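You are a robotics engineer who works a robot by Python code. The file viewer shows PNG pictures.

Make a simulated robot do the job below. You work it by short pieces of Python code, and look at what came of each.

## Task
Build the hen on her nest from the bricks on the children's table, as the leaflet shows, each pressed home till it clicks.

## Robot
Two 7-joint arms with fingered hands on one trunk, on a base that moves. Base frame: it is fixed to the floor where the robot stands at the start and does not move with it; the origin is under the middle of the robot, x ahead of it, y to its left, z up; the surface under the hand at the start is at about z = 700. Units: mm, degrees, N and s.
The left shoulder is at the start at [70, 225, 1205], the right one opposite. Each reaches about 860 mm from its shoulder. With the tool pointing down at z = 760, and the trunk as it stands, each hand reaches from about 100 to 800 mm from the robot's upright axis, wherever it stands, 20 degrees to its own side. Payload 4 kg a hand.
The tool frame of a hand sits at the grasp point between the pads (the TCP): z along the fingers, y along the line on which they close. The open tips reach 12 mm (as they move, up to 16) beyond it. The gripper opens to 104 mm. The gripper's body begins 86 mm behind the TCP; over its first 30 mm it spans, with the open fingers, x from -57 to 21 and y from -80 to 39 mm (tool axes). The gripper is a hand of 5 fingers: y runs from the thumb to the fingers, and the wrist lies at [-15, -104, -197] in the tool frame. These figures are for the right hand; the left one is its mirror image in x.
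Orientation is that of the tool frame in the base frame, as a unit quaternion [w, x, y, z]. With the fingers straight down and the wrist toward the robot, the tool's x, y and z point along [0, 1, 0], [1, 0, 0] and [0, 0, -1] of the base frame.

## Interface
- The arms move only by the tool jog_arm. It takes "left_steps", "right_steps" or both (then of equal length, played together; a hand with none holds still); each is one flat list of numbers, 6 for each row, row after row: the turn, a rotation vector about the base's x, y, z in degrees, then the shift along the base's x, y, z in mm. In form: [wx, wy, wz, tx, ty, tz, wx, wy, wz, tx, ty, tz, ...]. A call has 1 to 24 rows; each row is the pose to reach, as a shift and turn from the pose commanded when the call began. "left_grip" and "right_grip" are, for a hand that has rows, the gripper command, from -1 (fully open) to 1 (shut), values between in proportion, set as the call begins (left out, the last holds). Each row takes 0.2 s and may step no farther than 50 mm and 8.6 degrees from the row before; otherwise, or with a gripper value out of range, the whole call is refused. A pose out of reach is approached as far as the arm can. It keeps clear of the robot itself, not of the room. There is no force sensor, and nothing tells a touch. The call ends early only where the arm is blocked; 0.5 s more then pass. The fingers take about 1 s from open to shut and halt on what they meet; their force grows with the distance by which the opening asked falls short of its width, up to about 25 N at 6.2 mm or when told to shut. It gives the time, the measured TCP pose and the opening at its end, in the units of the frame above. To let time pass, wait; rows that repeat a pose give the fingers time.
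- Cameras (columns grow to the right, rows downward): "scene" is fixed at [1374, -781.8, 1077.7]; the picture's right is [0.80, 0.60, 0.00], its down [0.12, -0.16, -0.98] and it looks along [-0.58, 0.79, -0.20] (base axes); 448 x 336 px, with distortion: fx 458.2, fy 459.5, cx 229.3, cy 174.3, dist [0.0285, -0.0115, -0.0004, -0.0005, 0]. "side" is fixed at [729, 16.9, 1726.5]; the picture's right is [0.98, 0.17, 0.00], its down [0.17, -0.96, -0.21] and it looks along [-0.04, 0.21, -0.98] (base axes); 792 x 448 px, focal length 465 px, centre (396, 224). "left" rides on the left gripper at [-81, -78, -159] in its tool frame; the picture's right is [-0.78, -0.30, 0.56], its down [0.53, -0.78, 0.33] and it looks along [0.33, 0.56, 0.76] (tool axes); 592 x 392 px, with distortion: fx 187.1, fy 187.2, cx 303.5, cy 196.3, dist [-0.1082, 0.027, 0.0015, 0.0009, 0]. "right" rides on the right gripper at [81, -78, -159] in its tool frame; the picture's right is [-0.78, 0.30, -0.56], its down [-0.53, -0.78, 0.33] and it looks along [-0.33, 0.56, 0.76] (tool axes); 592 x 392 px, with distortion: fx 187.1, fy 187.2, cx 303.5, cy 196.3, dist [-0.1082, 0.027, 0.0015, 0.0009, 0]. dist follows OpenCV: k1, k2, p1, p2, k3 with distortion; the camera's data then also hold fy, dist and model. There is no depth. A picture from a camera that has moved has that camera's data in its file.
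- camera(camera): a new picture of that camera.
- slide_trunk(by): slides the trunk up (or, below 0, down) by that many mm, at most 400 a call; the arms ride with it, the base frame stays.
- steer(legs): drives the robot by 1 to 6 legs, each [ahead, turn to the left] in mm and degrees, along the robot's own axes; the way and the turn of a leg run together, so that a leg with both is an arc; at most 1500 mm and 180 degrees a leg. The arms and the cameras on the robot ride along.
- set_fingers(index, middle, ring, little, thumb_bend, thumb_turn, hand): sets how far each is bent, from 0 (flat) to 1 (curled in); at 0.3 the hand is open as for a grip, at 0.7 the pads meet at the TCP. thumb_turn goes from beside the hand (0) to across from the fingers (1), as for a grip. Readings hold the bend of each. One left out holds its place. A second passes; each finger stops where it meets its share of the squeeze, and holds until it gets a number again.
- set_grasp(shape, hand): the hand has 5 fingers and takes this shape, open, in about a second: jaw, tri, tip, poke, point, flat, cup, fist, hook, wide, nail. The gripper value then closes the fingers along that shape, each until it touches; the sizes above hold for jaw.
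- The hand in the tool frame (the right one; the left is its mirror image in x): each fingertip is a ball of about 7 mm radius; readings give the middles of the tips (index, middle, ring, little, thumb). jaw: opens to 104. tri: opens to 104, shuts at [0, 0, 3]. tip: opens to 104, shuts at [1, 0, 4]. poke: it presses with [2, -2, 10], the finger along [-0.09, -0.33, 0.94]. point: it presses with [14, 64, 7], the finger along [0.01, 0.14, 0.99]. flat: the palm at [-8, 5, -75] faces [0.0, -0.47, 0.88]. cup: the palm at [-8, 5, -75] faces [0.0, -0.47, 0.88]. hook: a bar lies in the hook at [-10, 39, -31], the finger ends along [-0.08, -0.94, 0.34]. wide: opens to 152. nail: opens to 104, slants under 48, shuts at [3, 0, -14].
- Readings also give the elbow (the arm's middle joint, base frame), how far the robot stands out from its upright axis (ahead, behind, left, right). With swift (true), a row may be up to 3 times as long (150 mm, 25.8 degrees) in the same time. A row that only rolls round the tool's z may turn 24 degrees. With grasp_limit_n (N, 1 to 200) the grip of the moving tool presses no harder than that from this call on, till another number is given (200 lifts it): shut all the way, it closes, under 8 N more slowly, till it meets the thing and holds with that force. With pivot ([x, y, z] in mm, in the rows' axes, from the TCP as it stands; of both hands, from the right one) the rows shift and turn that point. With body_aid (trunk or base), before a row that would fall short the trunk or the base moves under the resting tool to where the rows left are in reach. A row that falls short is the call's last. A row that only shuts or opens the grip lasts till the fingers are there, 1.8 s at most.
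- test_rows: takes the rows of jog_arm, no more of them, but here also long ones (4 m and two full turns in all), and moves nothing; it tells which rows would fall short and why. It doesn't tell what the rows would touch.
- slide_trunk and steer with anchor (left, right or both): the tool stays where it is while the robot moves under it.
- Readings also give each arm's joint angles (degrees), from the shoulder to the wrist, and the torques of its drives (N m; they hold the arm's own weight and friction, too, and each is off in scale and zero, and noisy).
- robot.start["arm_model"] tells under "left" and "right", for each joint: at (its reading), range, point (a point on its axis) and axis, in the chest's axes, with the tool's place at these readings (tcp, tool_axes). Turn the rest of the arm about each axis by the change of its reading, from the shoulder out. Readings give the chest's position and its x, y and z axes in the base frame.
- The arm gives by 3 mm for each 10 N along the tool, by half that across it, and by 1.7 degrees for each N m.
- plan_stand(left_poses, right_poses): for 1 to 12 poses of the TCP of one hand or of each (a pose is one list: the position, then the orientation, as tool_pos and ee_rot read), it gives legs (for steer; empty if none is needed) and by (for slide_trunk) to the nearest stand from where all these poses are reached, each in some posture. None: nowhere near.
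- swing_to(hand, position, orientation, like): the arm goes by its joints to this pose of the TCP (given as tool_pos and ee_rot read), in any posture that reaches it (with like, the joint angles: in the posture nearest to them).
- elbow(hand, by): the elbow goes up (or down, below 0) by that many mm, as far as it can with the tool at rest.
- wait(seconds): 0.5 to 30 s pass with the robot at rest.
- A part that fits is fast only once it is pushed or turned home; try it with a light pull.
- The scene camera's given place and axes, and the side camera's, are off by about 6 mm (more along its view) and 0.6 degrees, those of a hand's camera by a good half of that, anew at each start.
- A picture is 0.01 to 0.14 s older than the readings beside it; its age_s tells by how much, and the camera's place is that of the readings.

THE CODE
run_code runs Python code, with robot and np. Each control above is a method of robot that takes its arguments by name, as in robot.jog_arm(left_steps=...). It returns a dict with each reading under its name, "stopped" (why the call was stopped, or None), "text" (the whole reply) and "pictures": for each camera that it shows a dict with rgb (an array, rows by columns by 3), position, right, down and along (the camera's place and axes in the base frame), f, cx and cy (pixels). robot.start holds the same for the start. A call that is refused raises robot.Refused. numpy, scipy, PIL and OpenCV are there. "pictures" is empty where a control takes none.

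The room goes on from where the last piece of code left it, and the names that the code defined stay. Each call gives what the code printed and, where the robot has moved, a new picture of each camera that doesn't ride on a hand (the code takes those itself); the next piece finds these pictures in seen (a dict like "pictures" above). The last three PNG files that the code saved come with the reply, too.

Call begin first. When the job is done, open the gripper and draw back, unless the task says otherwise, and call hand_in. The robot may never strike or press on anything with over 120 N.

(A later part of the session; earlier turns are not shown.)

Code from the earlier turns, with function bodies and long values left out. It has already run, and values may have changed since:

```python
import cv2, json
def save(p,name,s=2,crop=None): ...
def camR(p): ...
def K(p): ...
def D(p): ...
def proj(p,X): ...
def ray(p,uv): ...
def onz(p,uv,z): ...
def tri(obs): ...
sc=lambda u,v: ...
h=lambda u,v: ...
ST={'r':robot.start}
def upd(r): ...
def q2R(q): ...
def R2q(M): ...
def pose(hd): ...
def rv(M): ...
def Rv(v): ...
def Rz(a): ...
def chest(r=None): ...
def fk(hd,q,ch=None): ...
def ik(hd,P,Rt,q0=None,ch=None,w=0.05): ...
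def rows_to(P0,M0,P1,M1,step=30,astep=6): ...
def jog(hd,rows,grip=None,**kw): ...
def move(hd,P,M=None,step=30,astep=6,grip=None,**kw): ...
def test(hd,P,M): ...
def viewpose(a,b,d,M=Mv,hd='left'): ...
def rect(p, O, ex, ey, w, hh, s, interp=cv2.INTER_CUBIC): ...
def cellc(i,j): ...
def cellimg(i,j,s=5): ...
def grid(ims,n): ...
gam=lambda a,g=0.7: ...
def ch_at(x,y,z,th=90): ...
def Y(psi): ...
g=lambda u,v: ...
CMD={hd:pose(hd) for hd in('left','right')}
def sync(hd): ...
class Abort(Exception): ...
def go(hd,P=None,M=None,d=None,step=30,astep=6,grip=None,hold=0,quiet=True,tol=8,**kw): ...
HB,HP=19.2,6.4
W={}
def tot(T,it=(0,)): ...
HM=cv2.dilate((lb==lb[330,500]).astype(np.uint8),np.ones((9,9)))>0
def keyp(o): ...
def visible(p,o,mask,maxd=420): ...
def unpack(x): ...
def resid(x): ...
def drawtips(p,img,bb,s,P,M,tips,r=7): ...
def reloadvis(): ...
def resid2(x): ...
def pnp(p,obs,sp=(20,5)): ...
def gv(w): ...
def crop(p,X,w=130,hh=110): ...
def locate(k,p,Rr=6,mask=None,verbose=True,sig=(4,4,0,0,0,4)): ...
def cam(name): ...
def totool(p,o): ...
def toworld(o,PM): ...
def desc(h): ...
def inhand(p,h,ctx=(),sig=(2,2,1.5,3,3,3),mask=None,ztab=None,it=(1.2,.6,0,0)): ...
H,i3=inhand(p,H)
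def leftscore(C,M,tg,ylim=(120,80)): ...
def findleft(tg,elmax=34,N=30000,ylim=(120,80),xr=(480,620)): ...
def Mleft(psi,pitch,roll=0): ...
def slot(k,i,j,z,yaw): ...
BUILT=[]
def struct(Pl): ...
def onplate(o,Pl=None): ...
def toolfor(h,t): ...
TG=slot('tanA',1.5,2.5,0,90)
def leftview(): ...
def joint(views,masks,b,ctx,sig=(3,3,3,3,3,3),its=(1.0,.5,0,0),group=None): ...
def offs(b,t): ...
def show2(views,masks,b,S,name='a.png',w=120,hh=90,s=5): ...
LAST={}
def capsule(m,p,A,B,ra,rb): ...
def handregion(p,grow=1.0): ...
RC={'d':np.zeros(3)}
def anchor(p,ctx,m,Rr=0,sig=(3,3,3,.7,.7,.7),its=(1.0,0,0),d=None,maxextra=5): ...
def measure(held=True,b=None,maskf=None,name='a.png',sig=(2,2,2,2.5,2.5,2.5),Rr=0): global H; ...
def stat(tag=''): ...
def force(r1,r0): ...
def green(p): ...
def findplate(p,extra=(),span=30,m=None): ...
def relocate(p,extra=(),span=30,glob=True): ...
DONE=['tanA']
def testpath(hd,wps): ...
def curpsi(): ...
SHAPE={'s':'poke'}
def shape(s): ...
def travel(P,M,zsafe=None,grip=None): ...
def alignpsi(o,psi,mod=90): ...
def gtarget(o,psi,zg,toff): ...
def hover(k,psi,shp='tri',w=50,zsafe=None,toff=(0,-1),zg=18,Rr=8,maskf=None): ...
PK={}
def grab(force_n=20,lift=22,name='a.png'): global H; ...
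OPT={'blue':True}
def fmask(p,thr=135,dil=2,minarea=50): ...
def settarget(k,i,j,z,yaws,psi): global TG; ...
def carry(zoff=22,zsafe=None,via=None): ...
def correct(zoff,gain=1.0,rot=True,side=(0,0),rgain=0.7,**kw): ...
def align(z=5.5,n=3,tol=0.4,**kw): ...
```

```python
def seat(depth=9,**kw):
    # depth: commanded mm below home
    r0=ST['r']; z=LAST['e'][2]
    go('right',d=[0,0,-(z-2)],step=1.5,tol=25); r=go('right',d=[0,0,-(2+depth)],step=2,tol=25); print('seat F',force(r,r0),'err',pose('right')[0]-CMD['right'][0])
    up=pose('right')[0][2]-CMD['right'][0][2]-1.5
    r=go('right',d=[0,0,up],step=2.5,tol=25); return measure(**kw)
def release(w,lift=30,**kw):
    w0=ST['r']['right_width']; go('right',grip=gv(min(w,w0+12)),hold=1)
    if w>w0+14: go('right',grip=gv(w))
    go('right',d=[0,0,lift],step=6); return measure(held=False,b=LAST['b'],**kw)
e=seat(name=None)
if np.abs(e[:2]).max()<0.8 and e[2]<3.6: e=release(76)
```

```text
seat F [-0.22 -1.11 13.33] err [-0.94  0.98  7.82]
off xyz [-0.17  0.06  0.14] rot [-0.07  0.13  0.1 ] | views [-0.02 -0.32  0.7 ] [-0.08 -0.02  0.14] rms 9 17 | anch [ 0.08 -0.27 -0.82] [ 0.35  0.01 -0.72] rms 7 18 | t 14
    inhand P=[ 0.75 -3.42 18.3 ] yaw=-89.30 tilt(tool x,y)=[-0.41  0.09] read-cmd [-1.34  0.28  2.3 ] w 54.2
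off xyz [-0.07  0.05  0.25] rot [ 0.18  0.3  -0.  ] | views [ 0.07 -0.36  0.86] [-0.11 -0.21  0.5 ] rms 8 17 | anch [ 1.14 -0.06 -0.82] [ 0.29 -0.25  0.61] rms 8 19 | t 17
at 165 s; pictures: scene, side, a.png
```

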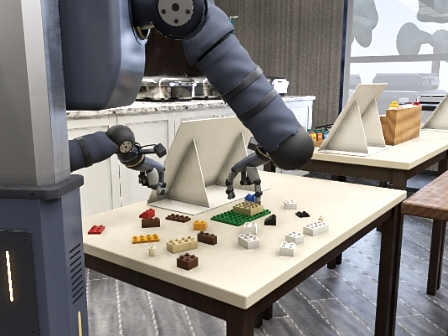

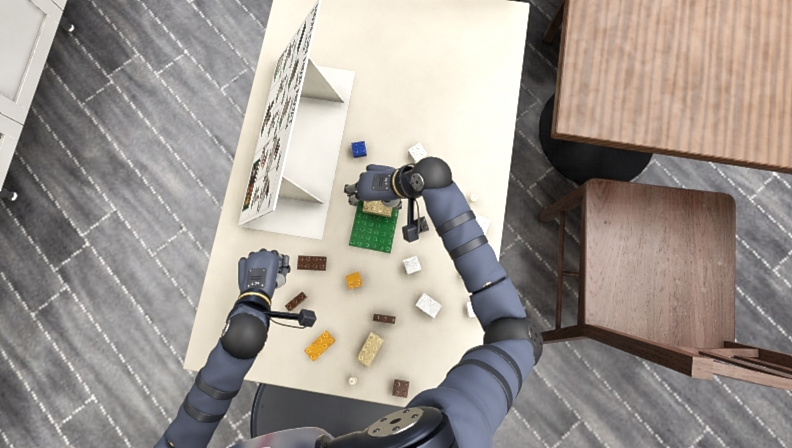

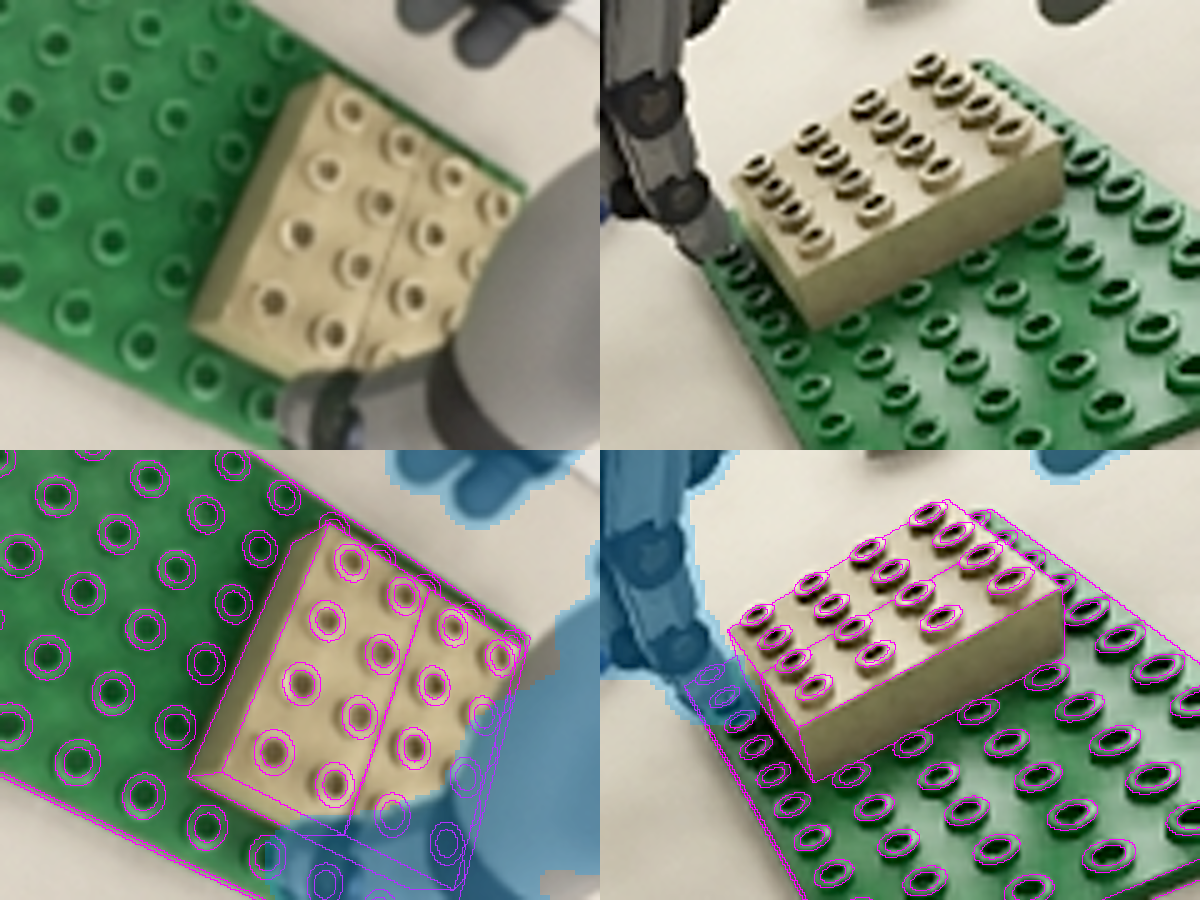

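```python
def press(pts=((0,0),),Fmax=32,psi=None,o=None,ztop=None,verbose=True,clear=14,maxdepth=26,M=None):
    o=o or TG; t=onplate(o); M=Y(psi if psi is not None else round(curpsi())) if M is None else M
    zt=t.H if ztop is None else ztop
    if SHAPE['s']!='poke':
        z=max([onplate(b).P[2]+b.H for b in BUILT+[o]])+38
        if CMD['right'][0][2]<z: go('right',[*CMD['right'][0][:2],z])
        shape('poke'); upd(robot.wait(seconds=0.8))
    for pt in pts:
        top=t.w([pt[0],pt[1],zt])+RC['d']; tip=np.array([2.1,0.8,10.6])
        Pp=top-M@tip; P0=CMD['right'][0]
        if np.linalg.norm((Pp-P0)[:2])>1 or np.abs(rv(M@CMD['right'][1].T)).max()>1: go('right',[Pp[0],Pp[1],max(P0[2],Pp[2]+clear)],M)
        r0=go('right',Pp+[0,0,9],M,step=10); p_,m_=pose('right'); tf=np.array(r0['right_fingertips'][0]); tp=p_+m_@tf
        c=np.clip((top-tp)[:2]*0.6,-2.5,2.5); Pp[:2]+=c; r0=go('right',Pp+[0,0,7],M); log=[]
        r=go('right',Pp+[0,0,-4],M,step=2.5,tol=35); dz=-4
        while True:
            p_,m_=pose('right'); tp=p_+m_@np.array(r['right_fingertips'][0]); F=force(r,r0); log.append('dz %d tip %s F %.0f'%(dz,np.round(tp-top-[0,0,7],1),F[2]))
            if F[2]>Fmax-2 or dz<=-maxdepth or np.linalg.norm((tp-top)[:2])>6: break
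            dz-=float(np.clip((Fmax-F[2])/1.8,2,7)); r=go('right',Pp+[0,0,dz],M,step=3,tol=40)
        go('right',Pp+[0,0,-3],M,step=3.5,tol=35); go('right',Pp+[0,0,7],M,step=1.0,tol=20); r=go('right',Pp+[0,0,clear],M,step=4)
        if verbose: print('press',pt,'free tip',tf,'|',' ; '.join(log),'| after',r['right_fingertips'][0])
    go('right',d=[0,0,25])
def check(name='a.png',glob=False):
    if glob: save(relocate(cam('right'),[TG]),'b.png',1)
    return measure(held=False,b=onplate(TG),name=name)
press(); e=check(glob=True)
```

```text
press (0, 0) free tip [ 1.9 -1.2  2.7] | dz -4 tip [-1.8 -1.5  2.7] F 7 ; dz -11 tip [-1.8 -0.7  2. ] F 19 ; dz -18 tip [-1.1 -0.2  1.3] F 28 ; dz -20 tip [-0.6 -0.5  1.7] F 33 | after [1.9, 1.1, 3.3]
plate plate P=[638.13 233.15 699.46] yaw=-90.85 tilt=[0. 0.] moved [-0.73 -0.89 -0.24] coarse err [-0.72  0.11 -0.24  0.    0.   -0.05] rms 6.9
off xyz [-0.12  0.    0.07] rot [ 0.26  0.08 -0.04] | views [ 0.12 -0.32  0.97] [-0.05  0.07 -0.01] rms 8 17 | anch [ 0.02  0.03 -0.15] [ 0.61 -4.94  0.42] rms 7 20 | t 23
at 180 s; pictures: scene, side, b.png, a.png
```

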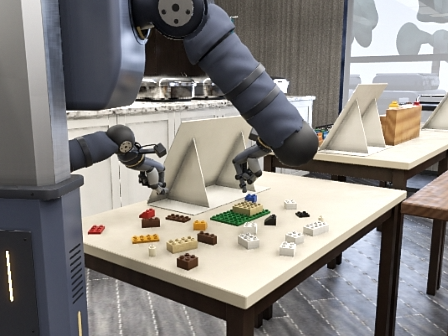

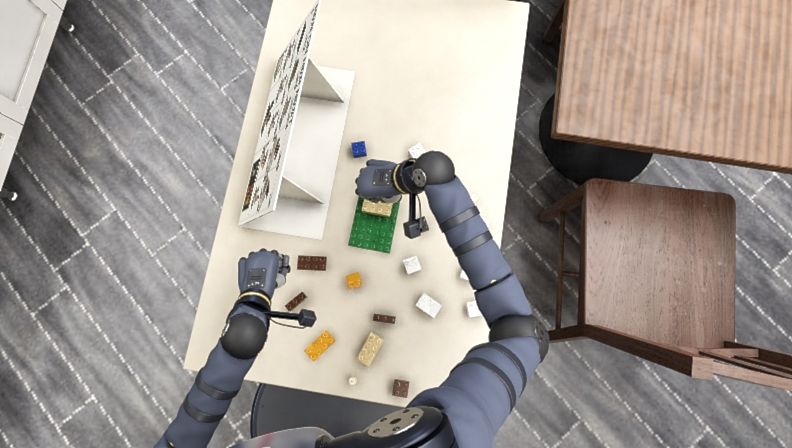

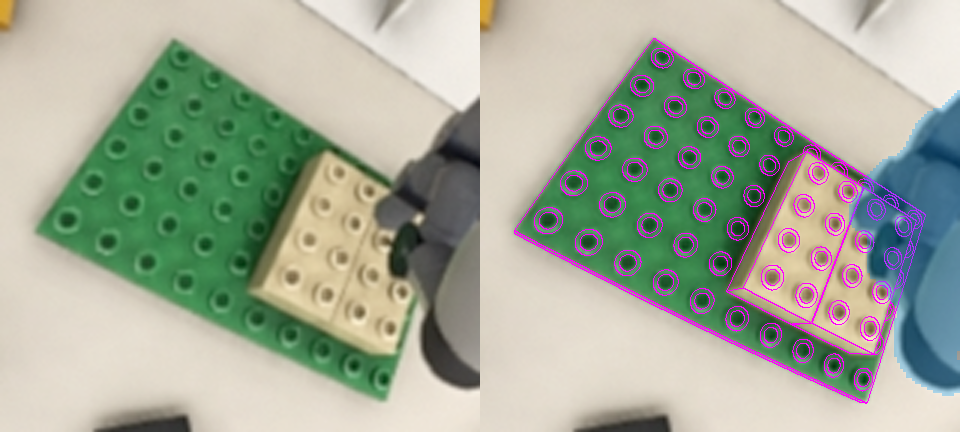

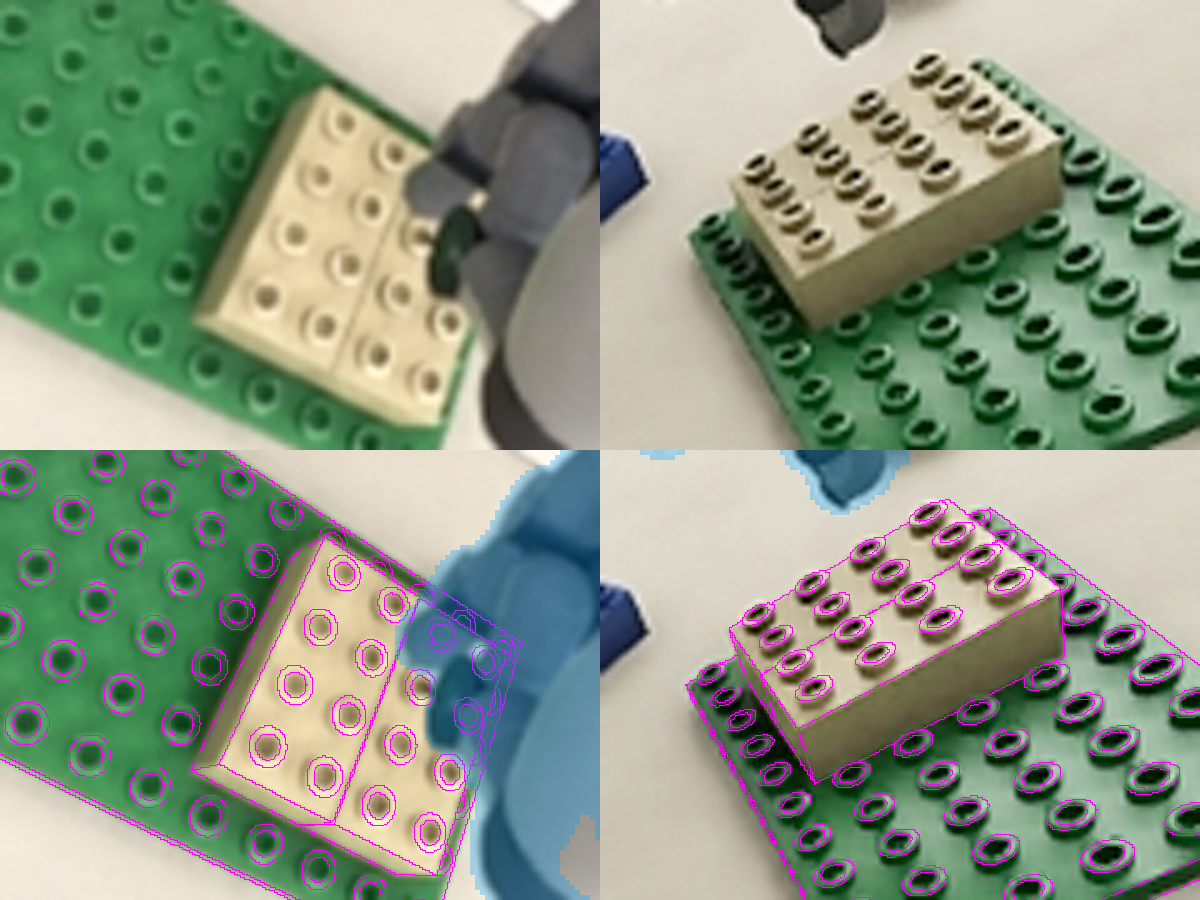

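```python
def done(): BUILT.append(TG); DONE.append(TG.name); print(DONE)
done()
travel([740,110,800],Y(200)); hover('tanC',251,w=76)
```

```text
['tanA', 'tanB']
locate tanC P=[681.35 -56.76 699.7 ] yaw=70.73 tilt=[0. 0.] moved [0.58 1.77 0.  ] -0.05 rms 6.7
locate tanC P=[682.69 -57.24 699.7 ] yaw=70.74 tilt=[0. 0.] moved [ 1.34 -0.48  0.  ] 0.02 rms 7.3
inhand P=[ 0.57 -1.19 39.83] yaw=-89.91 tilt(tool x,y)=[ 0.07 -0.09] [-15.9, 45.4, -25.9, 125.3, 66.7, -87.1, -91.5]
at 187 s; pictures: scene, side, a.png
```

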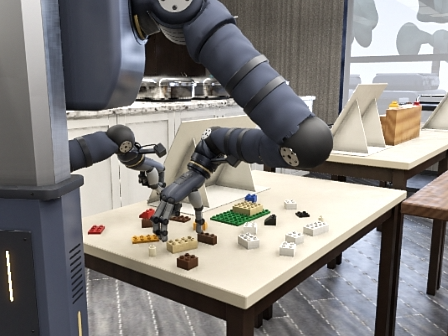

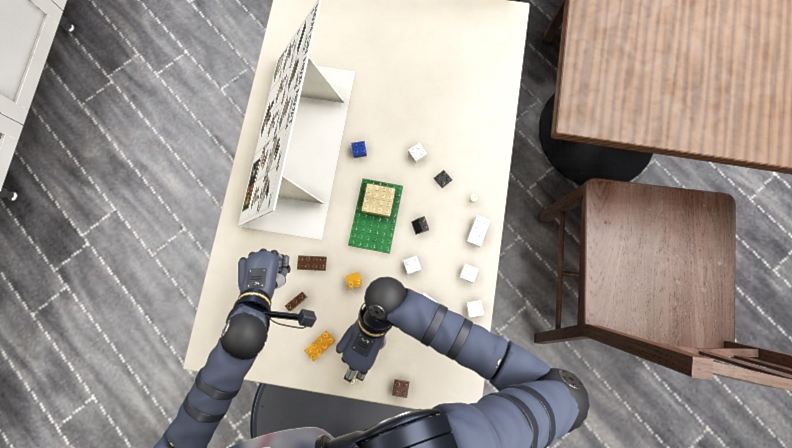

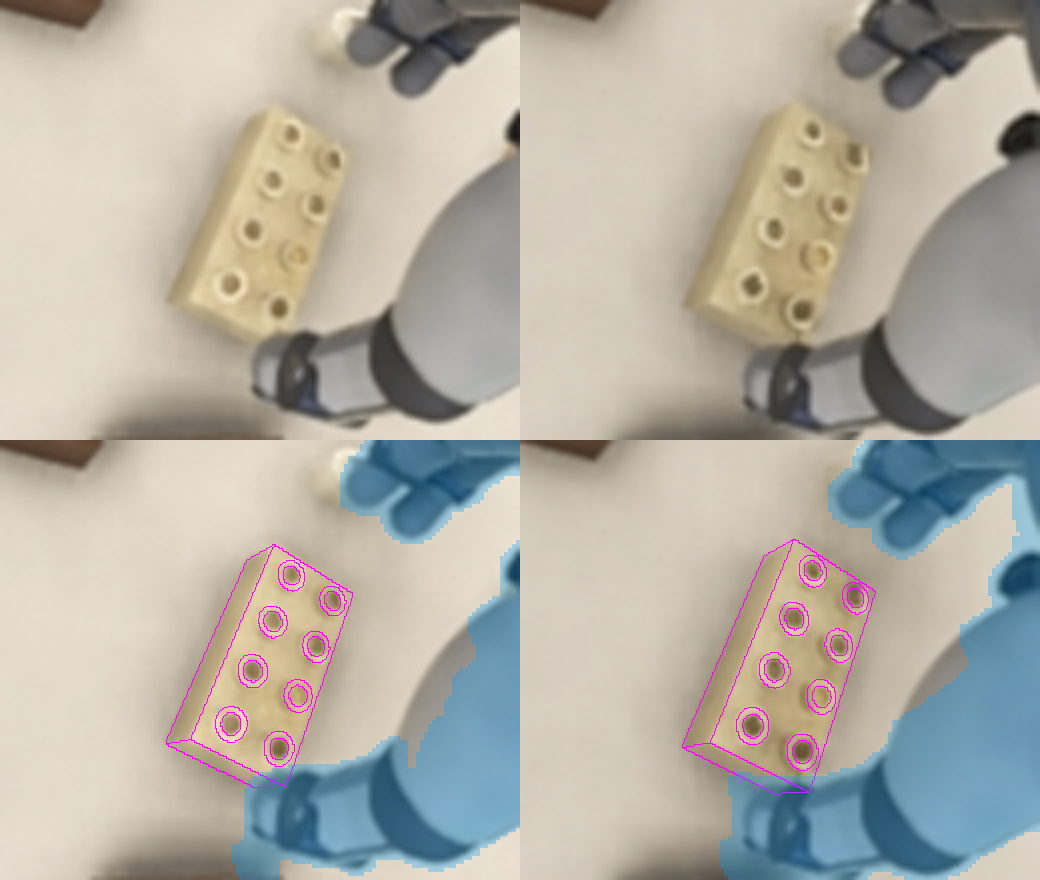

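```python
grab(name='b.png')
settarget('tanC',5.5,2.5,0,[90,270],180); carry(via=((740,110),205),zoff=24); e=measure(Rr=4,name=None)
assert np.abs(e[:2]).max()<4
r=correct(22,side=(0,-2.5)); r=go('right',d=[0,0,-14.5],step=5); e=measure(name=None)
print(align())
```

```text
locate tanC P=[682.01 -57.2  699.7 ] yaw=70.54 tilt=[0. 0.] moved [-0.68  0.05  0.  ] -0.21 rms 7.9
before inhand P=[-1.06 -1.71 18.17] yaw=-89.69 tilt(tool x,y)=[ 0.07 -0.09]
w 55.7 [ 8.9 35.5  3.7] [-8.4 36.4  3.7] [  0.7 -37.3   3. ]
inhand P=[-0.71 -0.48 18.19] yaw=-89.87 tilt(tool x,y)=[-0.24 -0.25] rms 8.4 sd [0.24 0.14 0.29 0.36 0.44 0.22]
target tanC P=[16.   0.   6.4] yaw=90.00 tilt=[0. 0.] (np.float64(0.7197535764324386), 90)
[0.7, 39.6, -8.0, 98.6, 67.8, -68.1, -53.0] [936.9, -13.6, 952.0]
off xyz [-0.89  0.11 23.99] rot [ 0.33 -0.08 -0.35] | views [-0.96 -0.48 24.84] [-0.84 -0.03 24.09] rms 9 19 | anch [-0.52  0.59 -1.22] [-0.06 -0.01  0.35] rms 7 18 | t 19
    inhand P=[-1.28 -0.06 19.48] yaw=-89.32 tilt(tool x,y)=[ 0.09 -0.31] read-cmd [-0.95  0.3   0.01] w 54.2
off xyz [ 0.06 -2.1   7.51] rot [ 0.53 -0.12  0.57] | views [ 0.49 -2.76  8.77] [-0.04 -2.42  7.77] rms 10 18 | anch [-0.27  0.12 -1.74] [-0.12 -0.11  0.07] rms 8 19 | t 15
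    inhand P=[-1.56 -0.37 18.72] yaw=-90.28 tilt(tool x,y)=[-0.1   0.21] read-cmd [-1.17 -0.67 -1.31] w 53.8
off xyz [ 0.44 -0.38  5.56] rot [ 0.52 -0.44 -0.26] | views [ 0.98 -1.16  6.95] [ 0.46 -0.47  5.62] rms 9 19 | anch [-0.46  0.33 -1.14] [-0.01 -0.05  0.05] rms 7 18 | t 13
    inhand P=[-1.24 -0.42 18.85] yaw=-89.50 tilt(tool x,y)=[-0.03  0.37] read-cmd [-0.71  0.43 -0.1 ] w 54.1
off xyz [ 0.28 -0.3   5.54] rot [ 0.54 -0.44 -0.29] | views [ 0.52 -1.02  6.78] [ 0.51 -0.06  5.34] rms 9 20 | anch [-0.56  0.42 -1.08] [-0.02 -0.02  0.02] rms 7 18 | t 15
    inhand P=[-1.38 -0.41 18.98] yaw=-89.45 tilt(tool x,y)=[0.01 0.4 ] read-cmd [-0.56  0.02  0.06] w 54.1
True
at 199 s; pictures: scene, side, b.png, a.png
```

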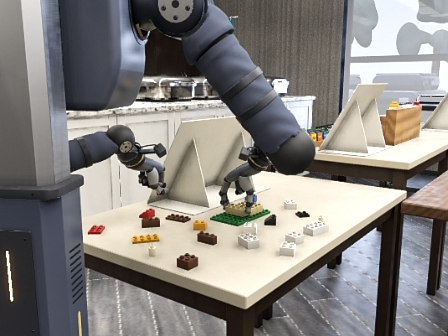

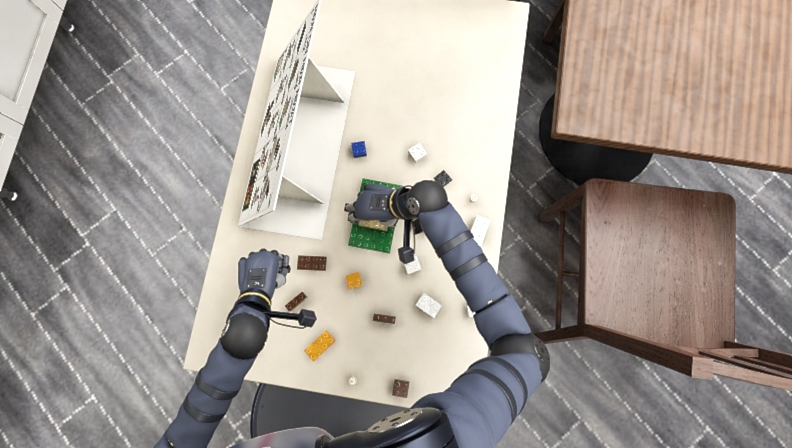

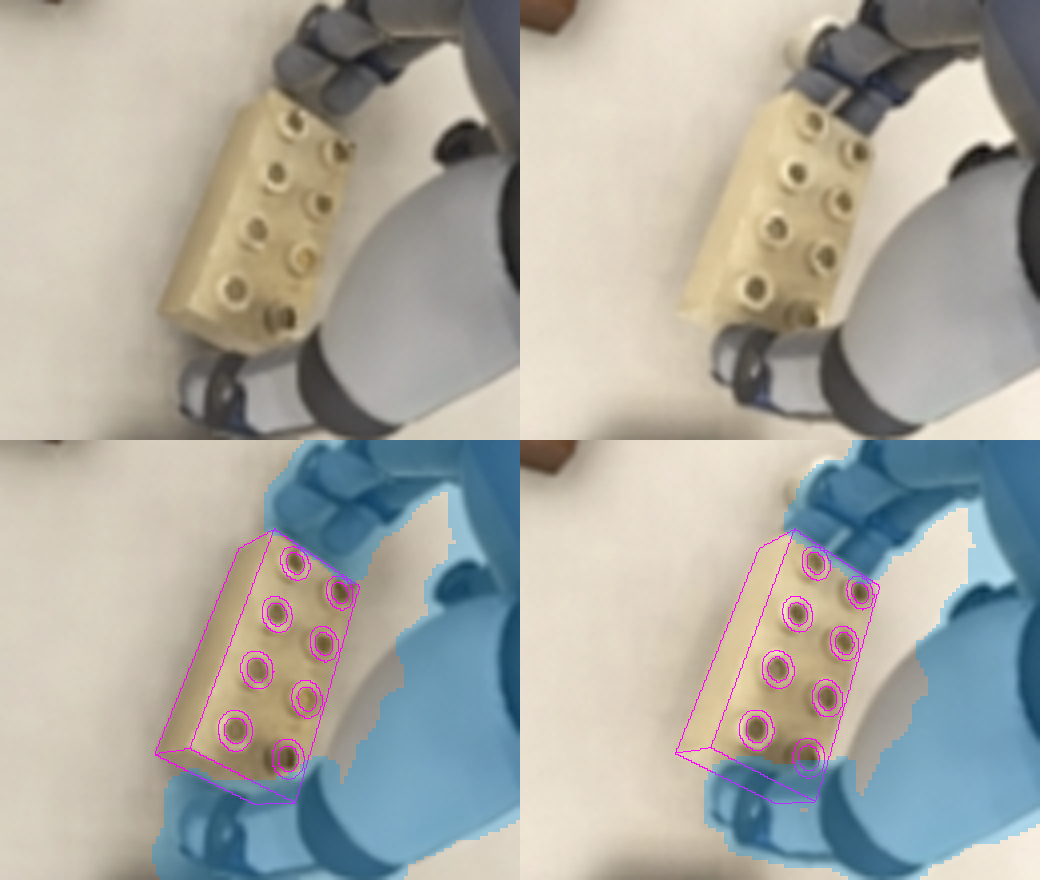

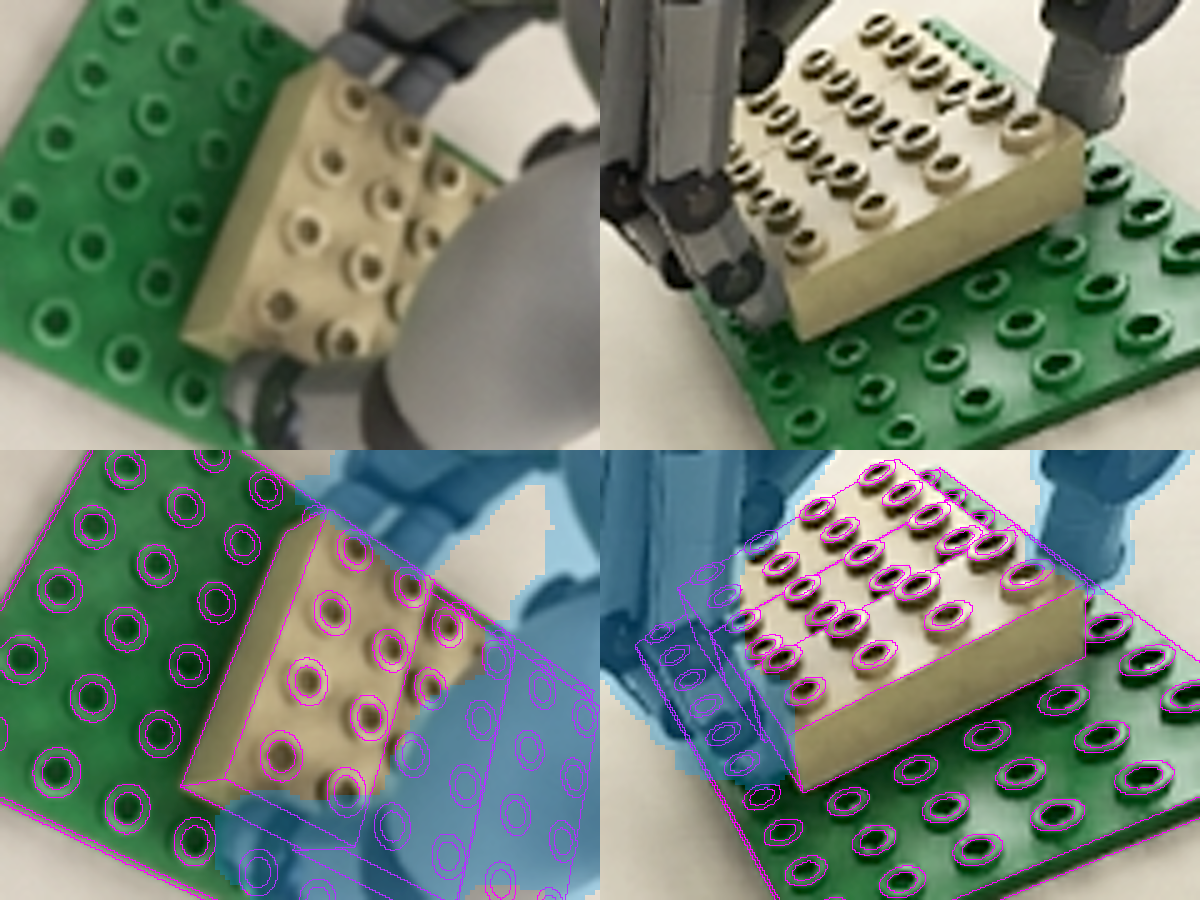

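```python
def finish(w,pts=((0,0),),Fmax=32,depth=9,psi=None,**kw):
    e=seat(depth,name=None,**kw)
    if not(np.abs(e[:2]).max()<0.8 and e[2]<3.3): show2(LAST['views'],LAST['ms'],LAST['b'],struct(W['plate'])); raise Abort('not seated')
    e=release(w,name=None,**kw)
    if not(np.abs(e[:2]).max()<0.8 and e[2]<3.3): show2(LAST['views'],LAST['ms'],LAST['b'],struct(W['plate'])); raise Abort('moved on release')
    press(pts,Fmax,psi); save(relocate(cam('right'),[TG]),'b.png',1); return measure(held=False,b=onplate(TG).at(P=onplate(TG).P+[0,0,.5]),**kw)
e=finish(76)
```

```text
seat F [ 2.39 -3.17 15.81] err [-0.26  0.22  8.2 ]
off xyz [-0.07 -0.01  0.05] rot [-0.03 -0.13 -0.06] | views [-0.15 -0.32  0.68] [ 0.01 -0.35  0.17] rms 9 20 | anch [ 0.49  0.27 -1.75] [ 0.15  0.08 -0.4 ] rms 7 20 | t 14
    inhand P=[-1.11 -0.97 18.64] yaw=-89.61 tilt(tool x,y)=[-0.5  -0.04] read-cmd [-0.46 -0.18  1.6 ] w 53.7
off xyz [-0.09 -0.14  0.18] rot [ 0.09  0.13 -0.03] | views [ 0.04 -0.33  0.61] [-0.07 -0.11  0.14] rms 8 18 | anch [ 0.16  0.43 -0.62] [0.05 0.06 0.1 ] rms 8 19 | t 14
press (0, 0) free tip [1.6 0.8 2.5] | dz -4 tip [1.7 0.3 1.7] F 10 ; dz -11 tip [0.2 0.4 1.4] F 16 ; dz -18 tip [-0.4 -0.6  2.9] F 27 ; dz -20 tip [-1.8 -0.2  3.5] F 32 | after [2.7, 0.2, 3.4]
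plate plate P=[638.25 232.55 698.74] yaw=-91.14 tilt=[0. 0.] moved [ 0.12 -0.6  -0.72] coarse err [-0.87  0.42 -0.72  0.    0.   -0.29] rms 7.1
off xyz [-0.1  -0.22  0.26] rot [-0.07  0.18 -0.04] | views [ 0.   -0.34  0.93] [-0.2  -0.56  0.5 ] rms 8 18 | anch [-0.   -0.07 -0.29] [ 1.15 -3.85 -0.03] rms 8 23 | t 20
at 221 s; pictures: scene, side, b.png, a.png
```

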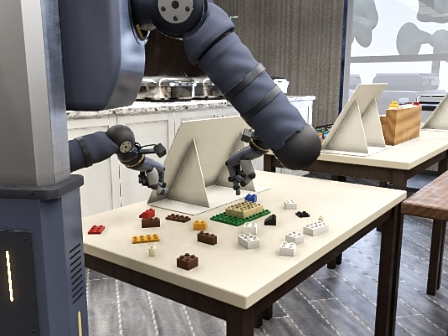

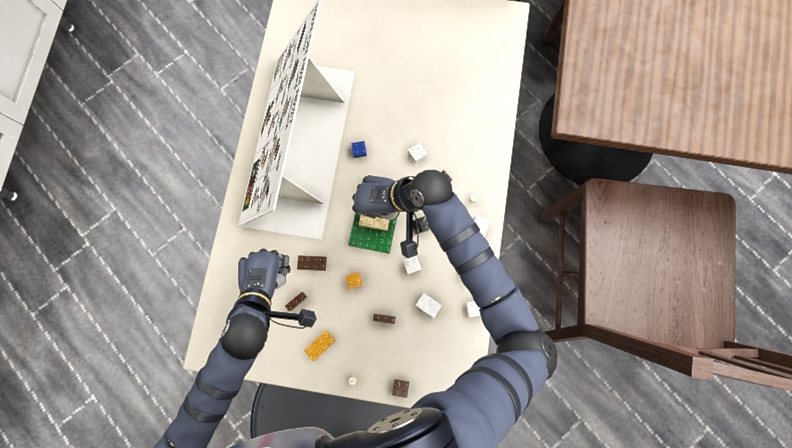

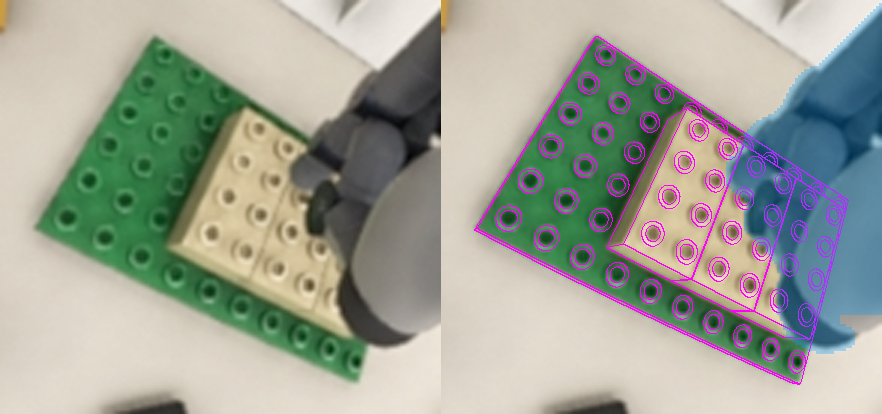

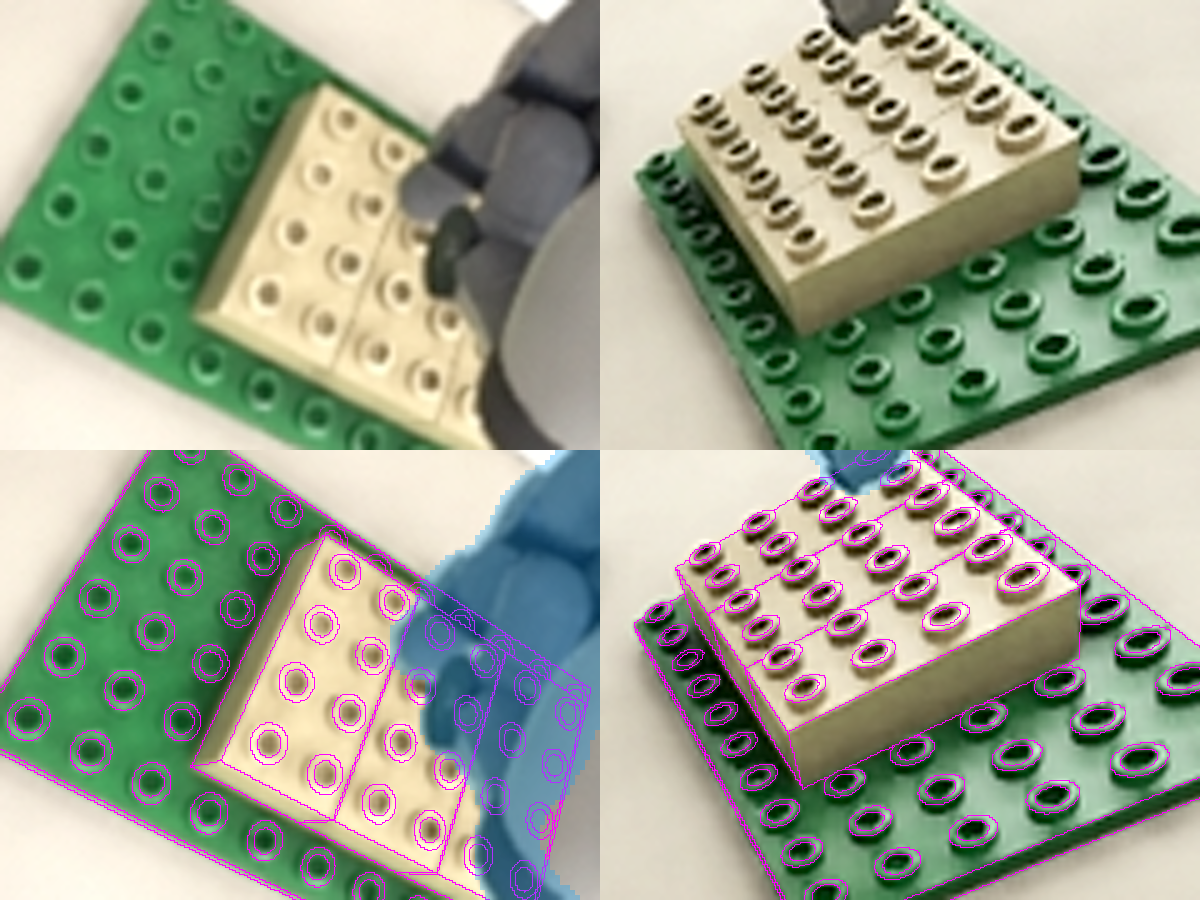

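```python
done(); OPT['blue']=False
hover('w22a',134,w=50)
```

```text
['tanA', 'tanB', 'tanC']
locate w22a P=[704.92 393.57 699.7 ] yaw=43.69 tilt=[0. 0.] moved [-0.52 -1.68  0.  ] -0.4 rms 9.4
locate w22a P=[705.69 394.47 699.7 ] yaw=43.62 tilt=[0. 0.] moved [0.77 0.9  0.  ] -0.08 rms 8.5
inhand P=[-0.36 -1.11 39.72] yaw=-179.85 tilt(tool x,y)=[-0.01 -0.18] [14.9, 36.0, -1.9, 73.5, 50.8, -56.6, -26.8]
at 226 s; pictures: scene, side, a.png
```

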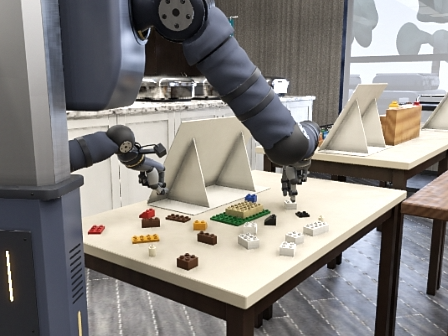

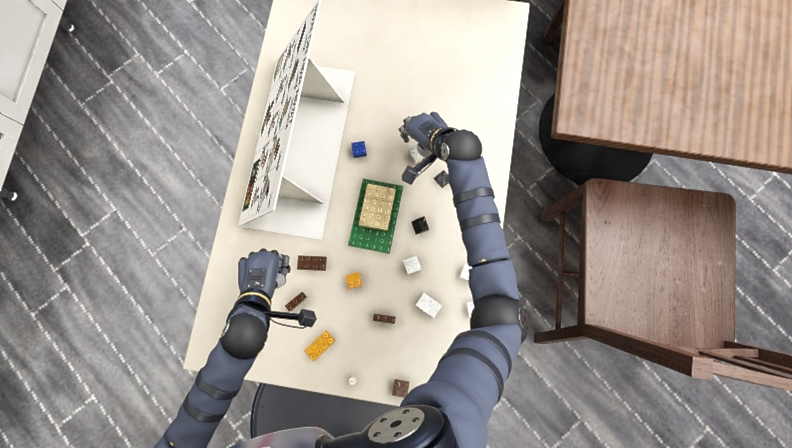

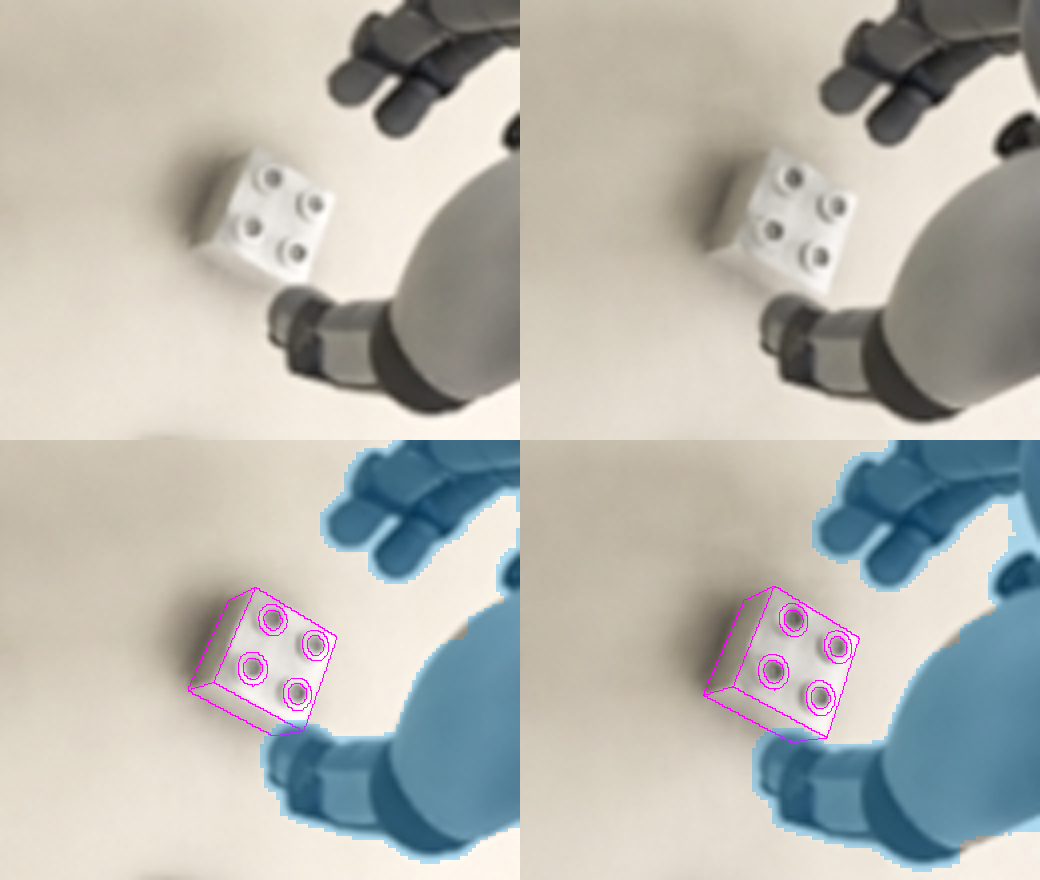

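```python
grab(name='b.png')
settarget('w22a',1.5,2.5,HB,[0,90,180,270],180); carry(zoff=12); e=measure(Rr=4,name=None)
assert np.abs(e[:2]).max()<4
print(align())
```

```text
locate w22a P=[704.61 393.63 699.7 ] yaw=43.50 tilt=[0. 0.] moved [-1.08 -0.84  0.  ] -0.11 rms 9.3
before inhand P=[ 0.28 -1.91 18.38] yaw=-179.66 tilt(tool x,y)=[-0.01 -0.18]
w 25.4 [ 8.6 20.   4.3] [-8.8 21.   3.8] [  0.8 -19.9   3.1]
inhand P=[ 0.45 -1.1  17.31] yaw=-179.35 tilt(tool x,y)=[-0.04 -0.  ] rms 7.0 sd [0.19 0.38 0.45 0.89 0.79 0.43]
target w22a P=[-48.    0.   25.6] yaw=180.00 tilt=[0. 0.] (np.float64(0.4834670767749158), 180)
[12.2, 38.4, -9.6, 84.8, 70.8, -71.9, -59.8] [907.8, 29.9, 952.4]
off xyz [-1.03 -0.62  9.04] rot [-0.3  -0.44 -0.46] | views [-1.02 -0.96  9.66] [-0.95 -0.73  9.05] rms 11 19 | anch [-0.41  0.66  0.38] [-0.1  -0.55  0.54] rms 8 16 | t 24
    inhand P=[-0.68 -0.28 19.53] yaw=-178.81 tilt(tool x,y)=[-0.34  0.4 ] read-cmd [-0.7  -0.92 -0.26] w 25.0
off xyz [0.79 0.9  6.11] rot [ 0.02 -1.21 -0.09] | views [1.07 0.32 6.91] [0.98 1.68 5.71] rms 11 18 | anch [-0.    0.19  0.45] [-0.04  0.01  0.02] rms 8 17 | t 18
    inhand P=[-1.03 -0.52 19.41] yaw=-179.21 tilt(tool x,y)=[-0.05  1.13] read-cmd [ 0.77 -1.02  0.38] w 25.2
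off xyz [-0.43  0.86  5.99] rot [ 0.45 -0.43  0.36] | views [-0.33  0.48  6.54] [-0.21  1.17  5.82] rms 8 19 | anch [-0.09  0.54 -0.1 ] [ 0.01 -0.02  0.02] rms 7 16 | t 22
    inhand P=[-1.34 -0.54 19.31] yaw=-179.71 tilt(tool x,y)=[0.31 1.04] read-cmd [-0.29 -0.01  0.18] w 25.2
off xyz [ 0.1  -0.17  4.78] rot [ 0.03 -0.1   0.67] | views [ 0.18 -0.48  5.31] [ 0.17 -0.21  4.79] rms 10 18 | anch [-1.11  0.71  0.81] [-0.    0.02 -0.01] rms 7 16 | t 17
    inhand P=[-1.04 -0.42 19.37] yaw=-180.00 tilt(tool x,y)=[-0.22  0.8 ] read-cmd [-1.13  0.38  0.57] w 25.2
True
at 236 s; pictures: scene, side, b.png, a.png
```

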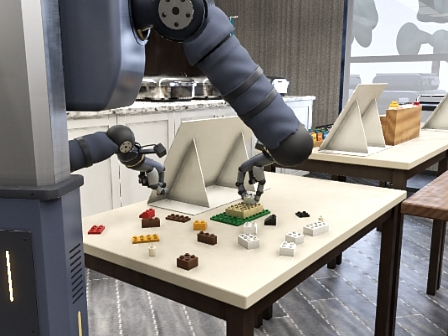

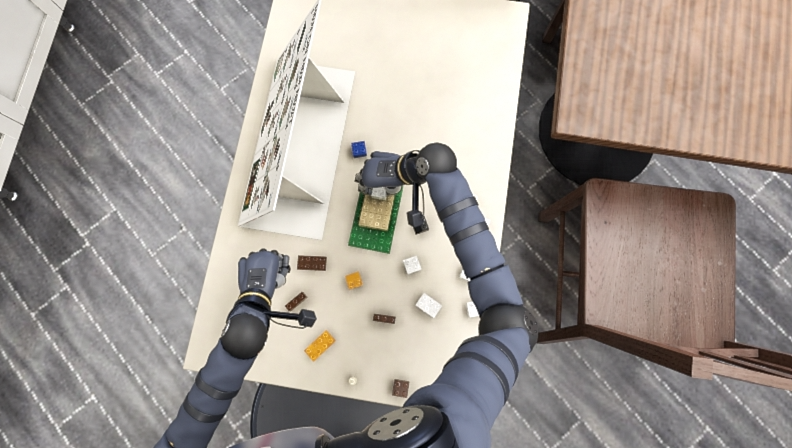

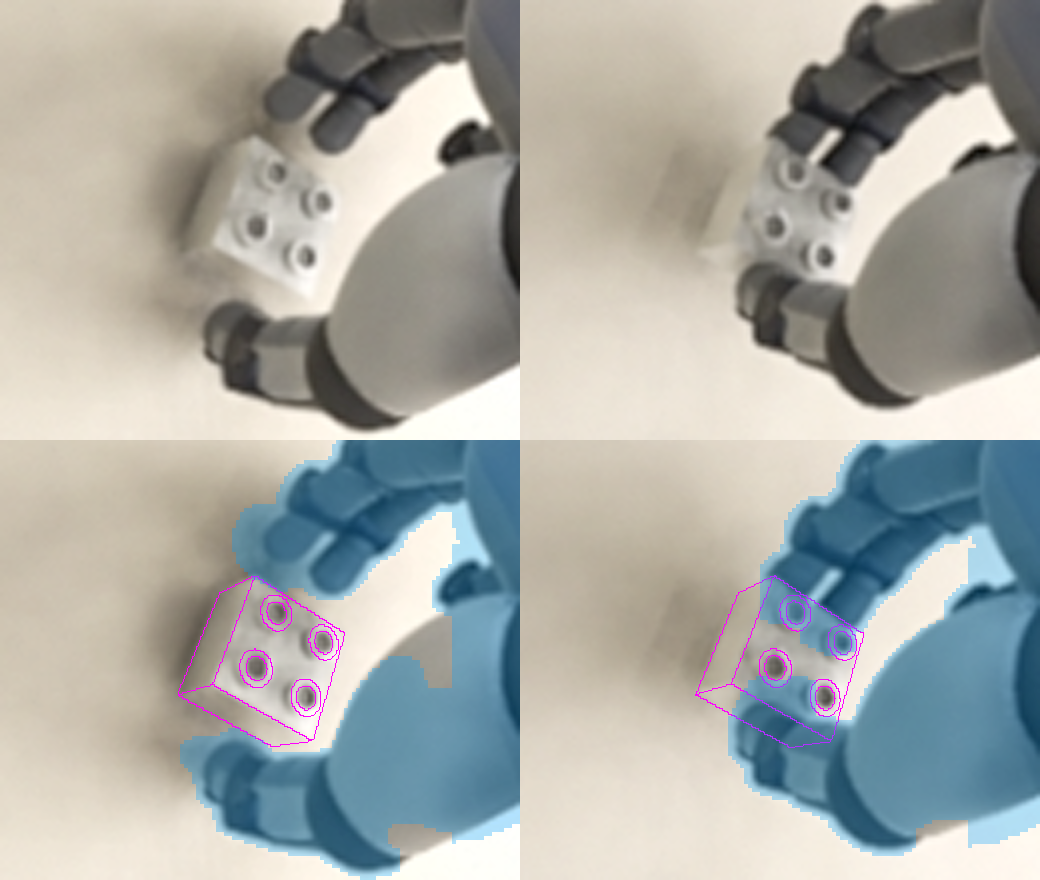

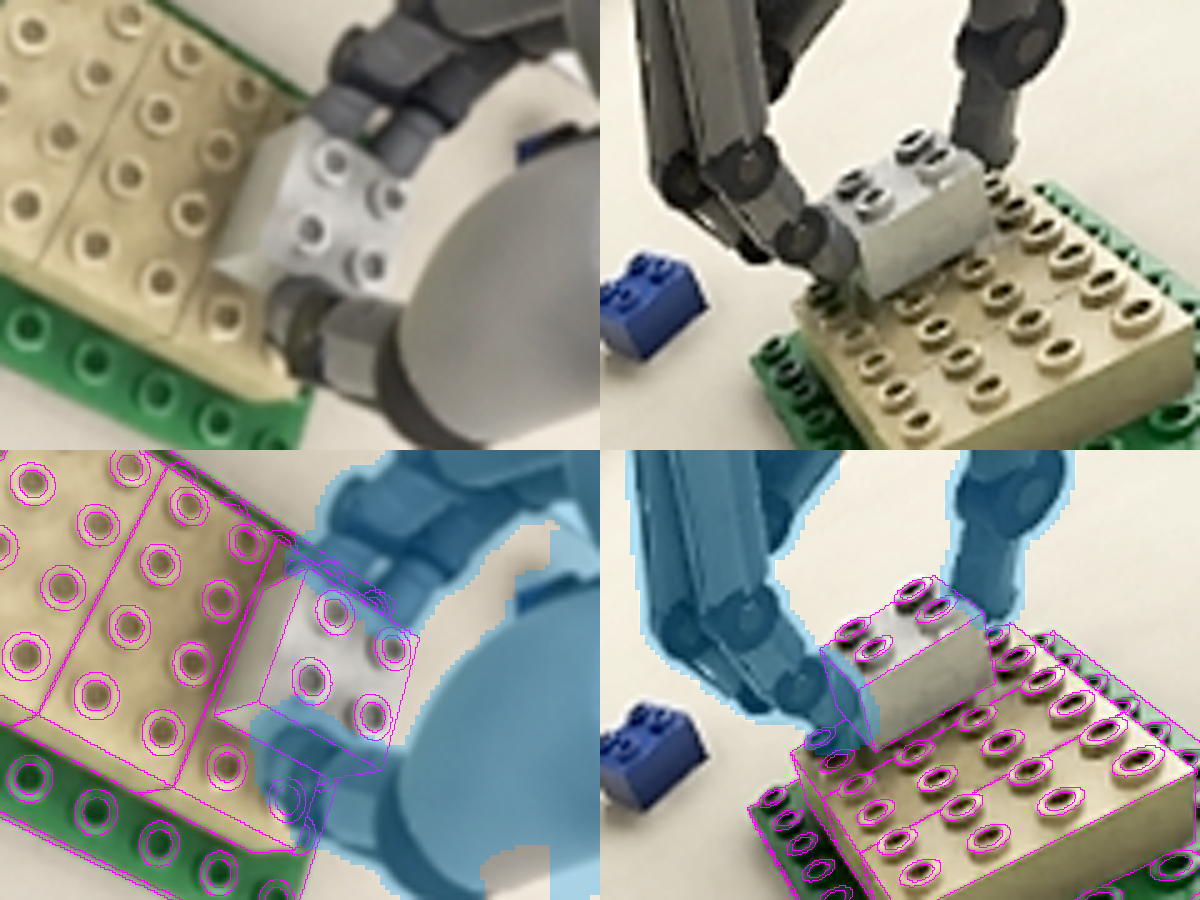

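```python
e=finish(46,Fmax=28,depth=8)
```

```text
seat F [ 3.45 -0.59 12.03] err [-1.23  0.88  6.35]
off xyz [-0.43  0.32  0.18] rot [ 0.86  1.01 -0.1 ] | views [-0.49  0.33  0.35] [-0.4  -0.56  0.54] rms 11 16 | anch [-0.46  0.5   0.21] [-0.2   0.03 -0.13] rms 8 16 | t 24
    inhand P=[-0.73 -0.33 18.61] yaw=-179.47 tilt(tool x,y)=[ 0.49 -0.29] read-cmd [-1.23  0.98  2.  ] w 25.2
off xyz [-0.08  0.36  0.07] rot [ 0.94  0.1  -0.1 ] | views [-0.23  0.55  0.05] [0.08 0.32 0.01] rms 9 19 | anch [0.13 0.2  1.07] [-0.01 -0.26 -0.  ] rms 8 19 | t 20
press (0, 0) free tip [2.3 0.5 1.8] | dz -4 tip [ 0.8 -0.7  0.2] F 6 ; dz -11 tip [ 0.9 -1.5  0.3] F 15 ; dz -18 tip [ 0.7 -0.7  0.8] F 26 ; dz -20 tip [-0.3 -1.   0.7] F 30 | after [2.4, 0.5, 3.0]
plate plate P=[632.31 233.45 699.62] yaw=-90.52 tilt=[0. 0.] moved [-5.94  0.9   0.88] coarse err [-0.96 -0.2   0.88  0.    0.    0.62] rms 8.4
off xyz [-0.04  0.53  0.05] rot [ 1.18 -0.03 -0.28] | views [-0.18  0.59 -0.12] [ 0.05  0.78 -0.08] rms 9 17 | anch [-0.1   0.   -0.24] [ 1.61 -4.34 -0.99] rms 8 19 | t 22
at 256 s; pictures: scene, side, b.png, a.png
```

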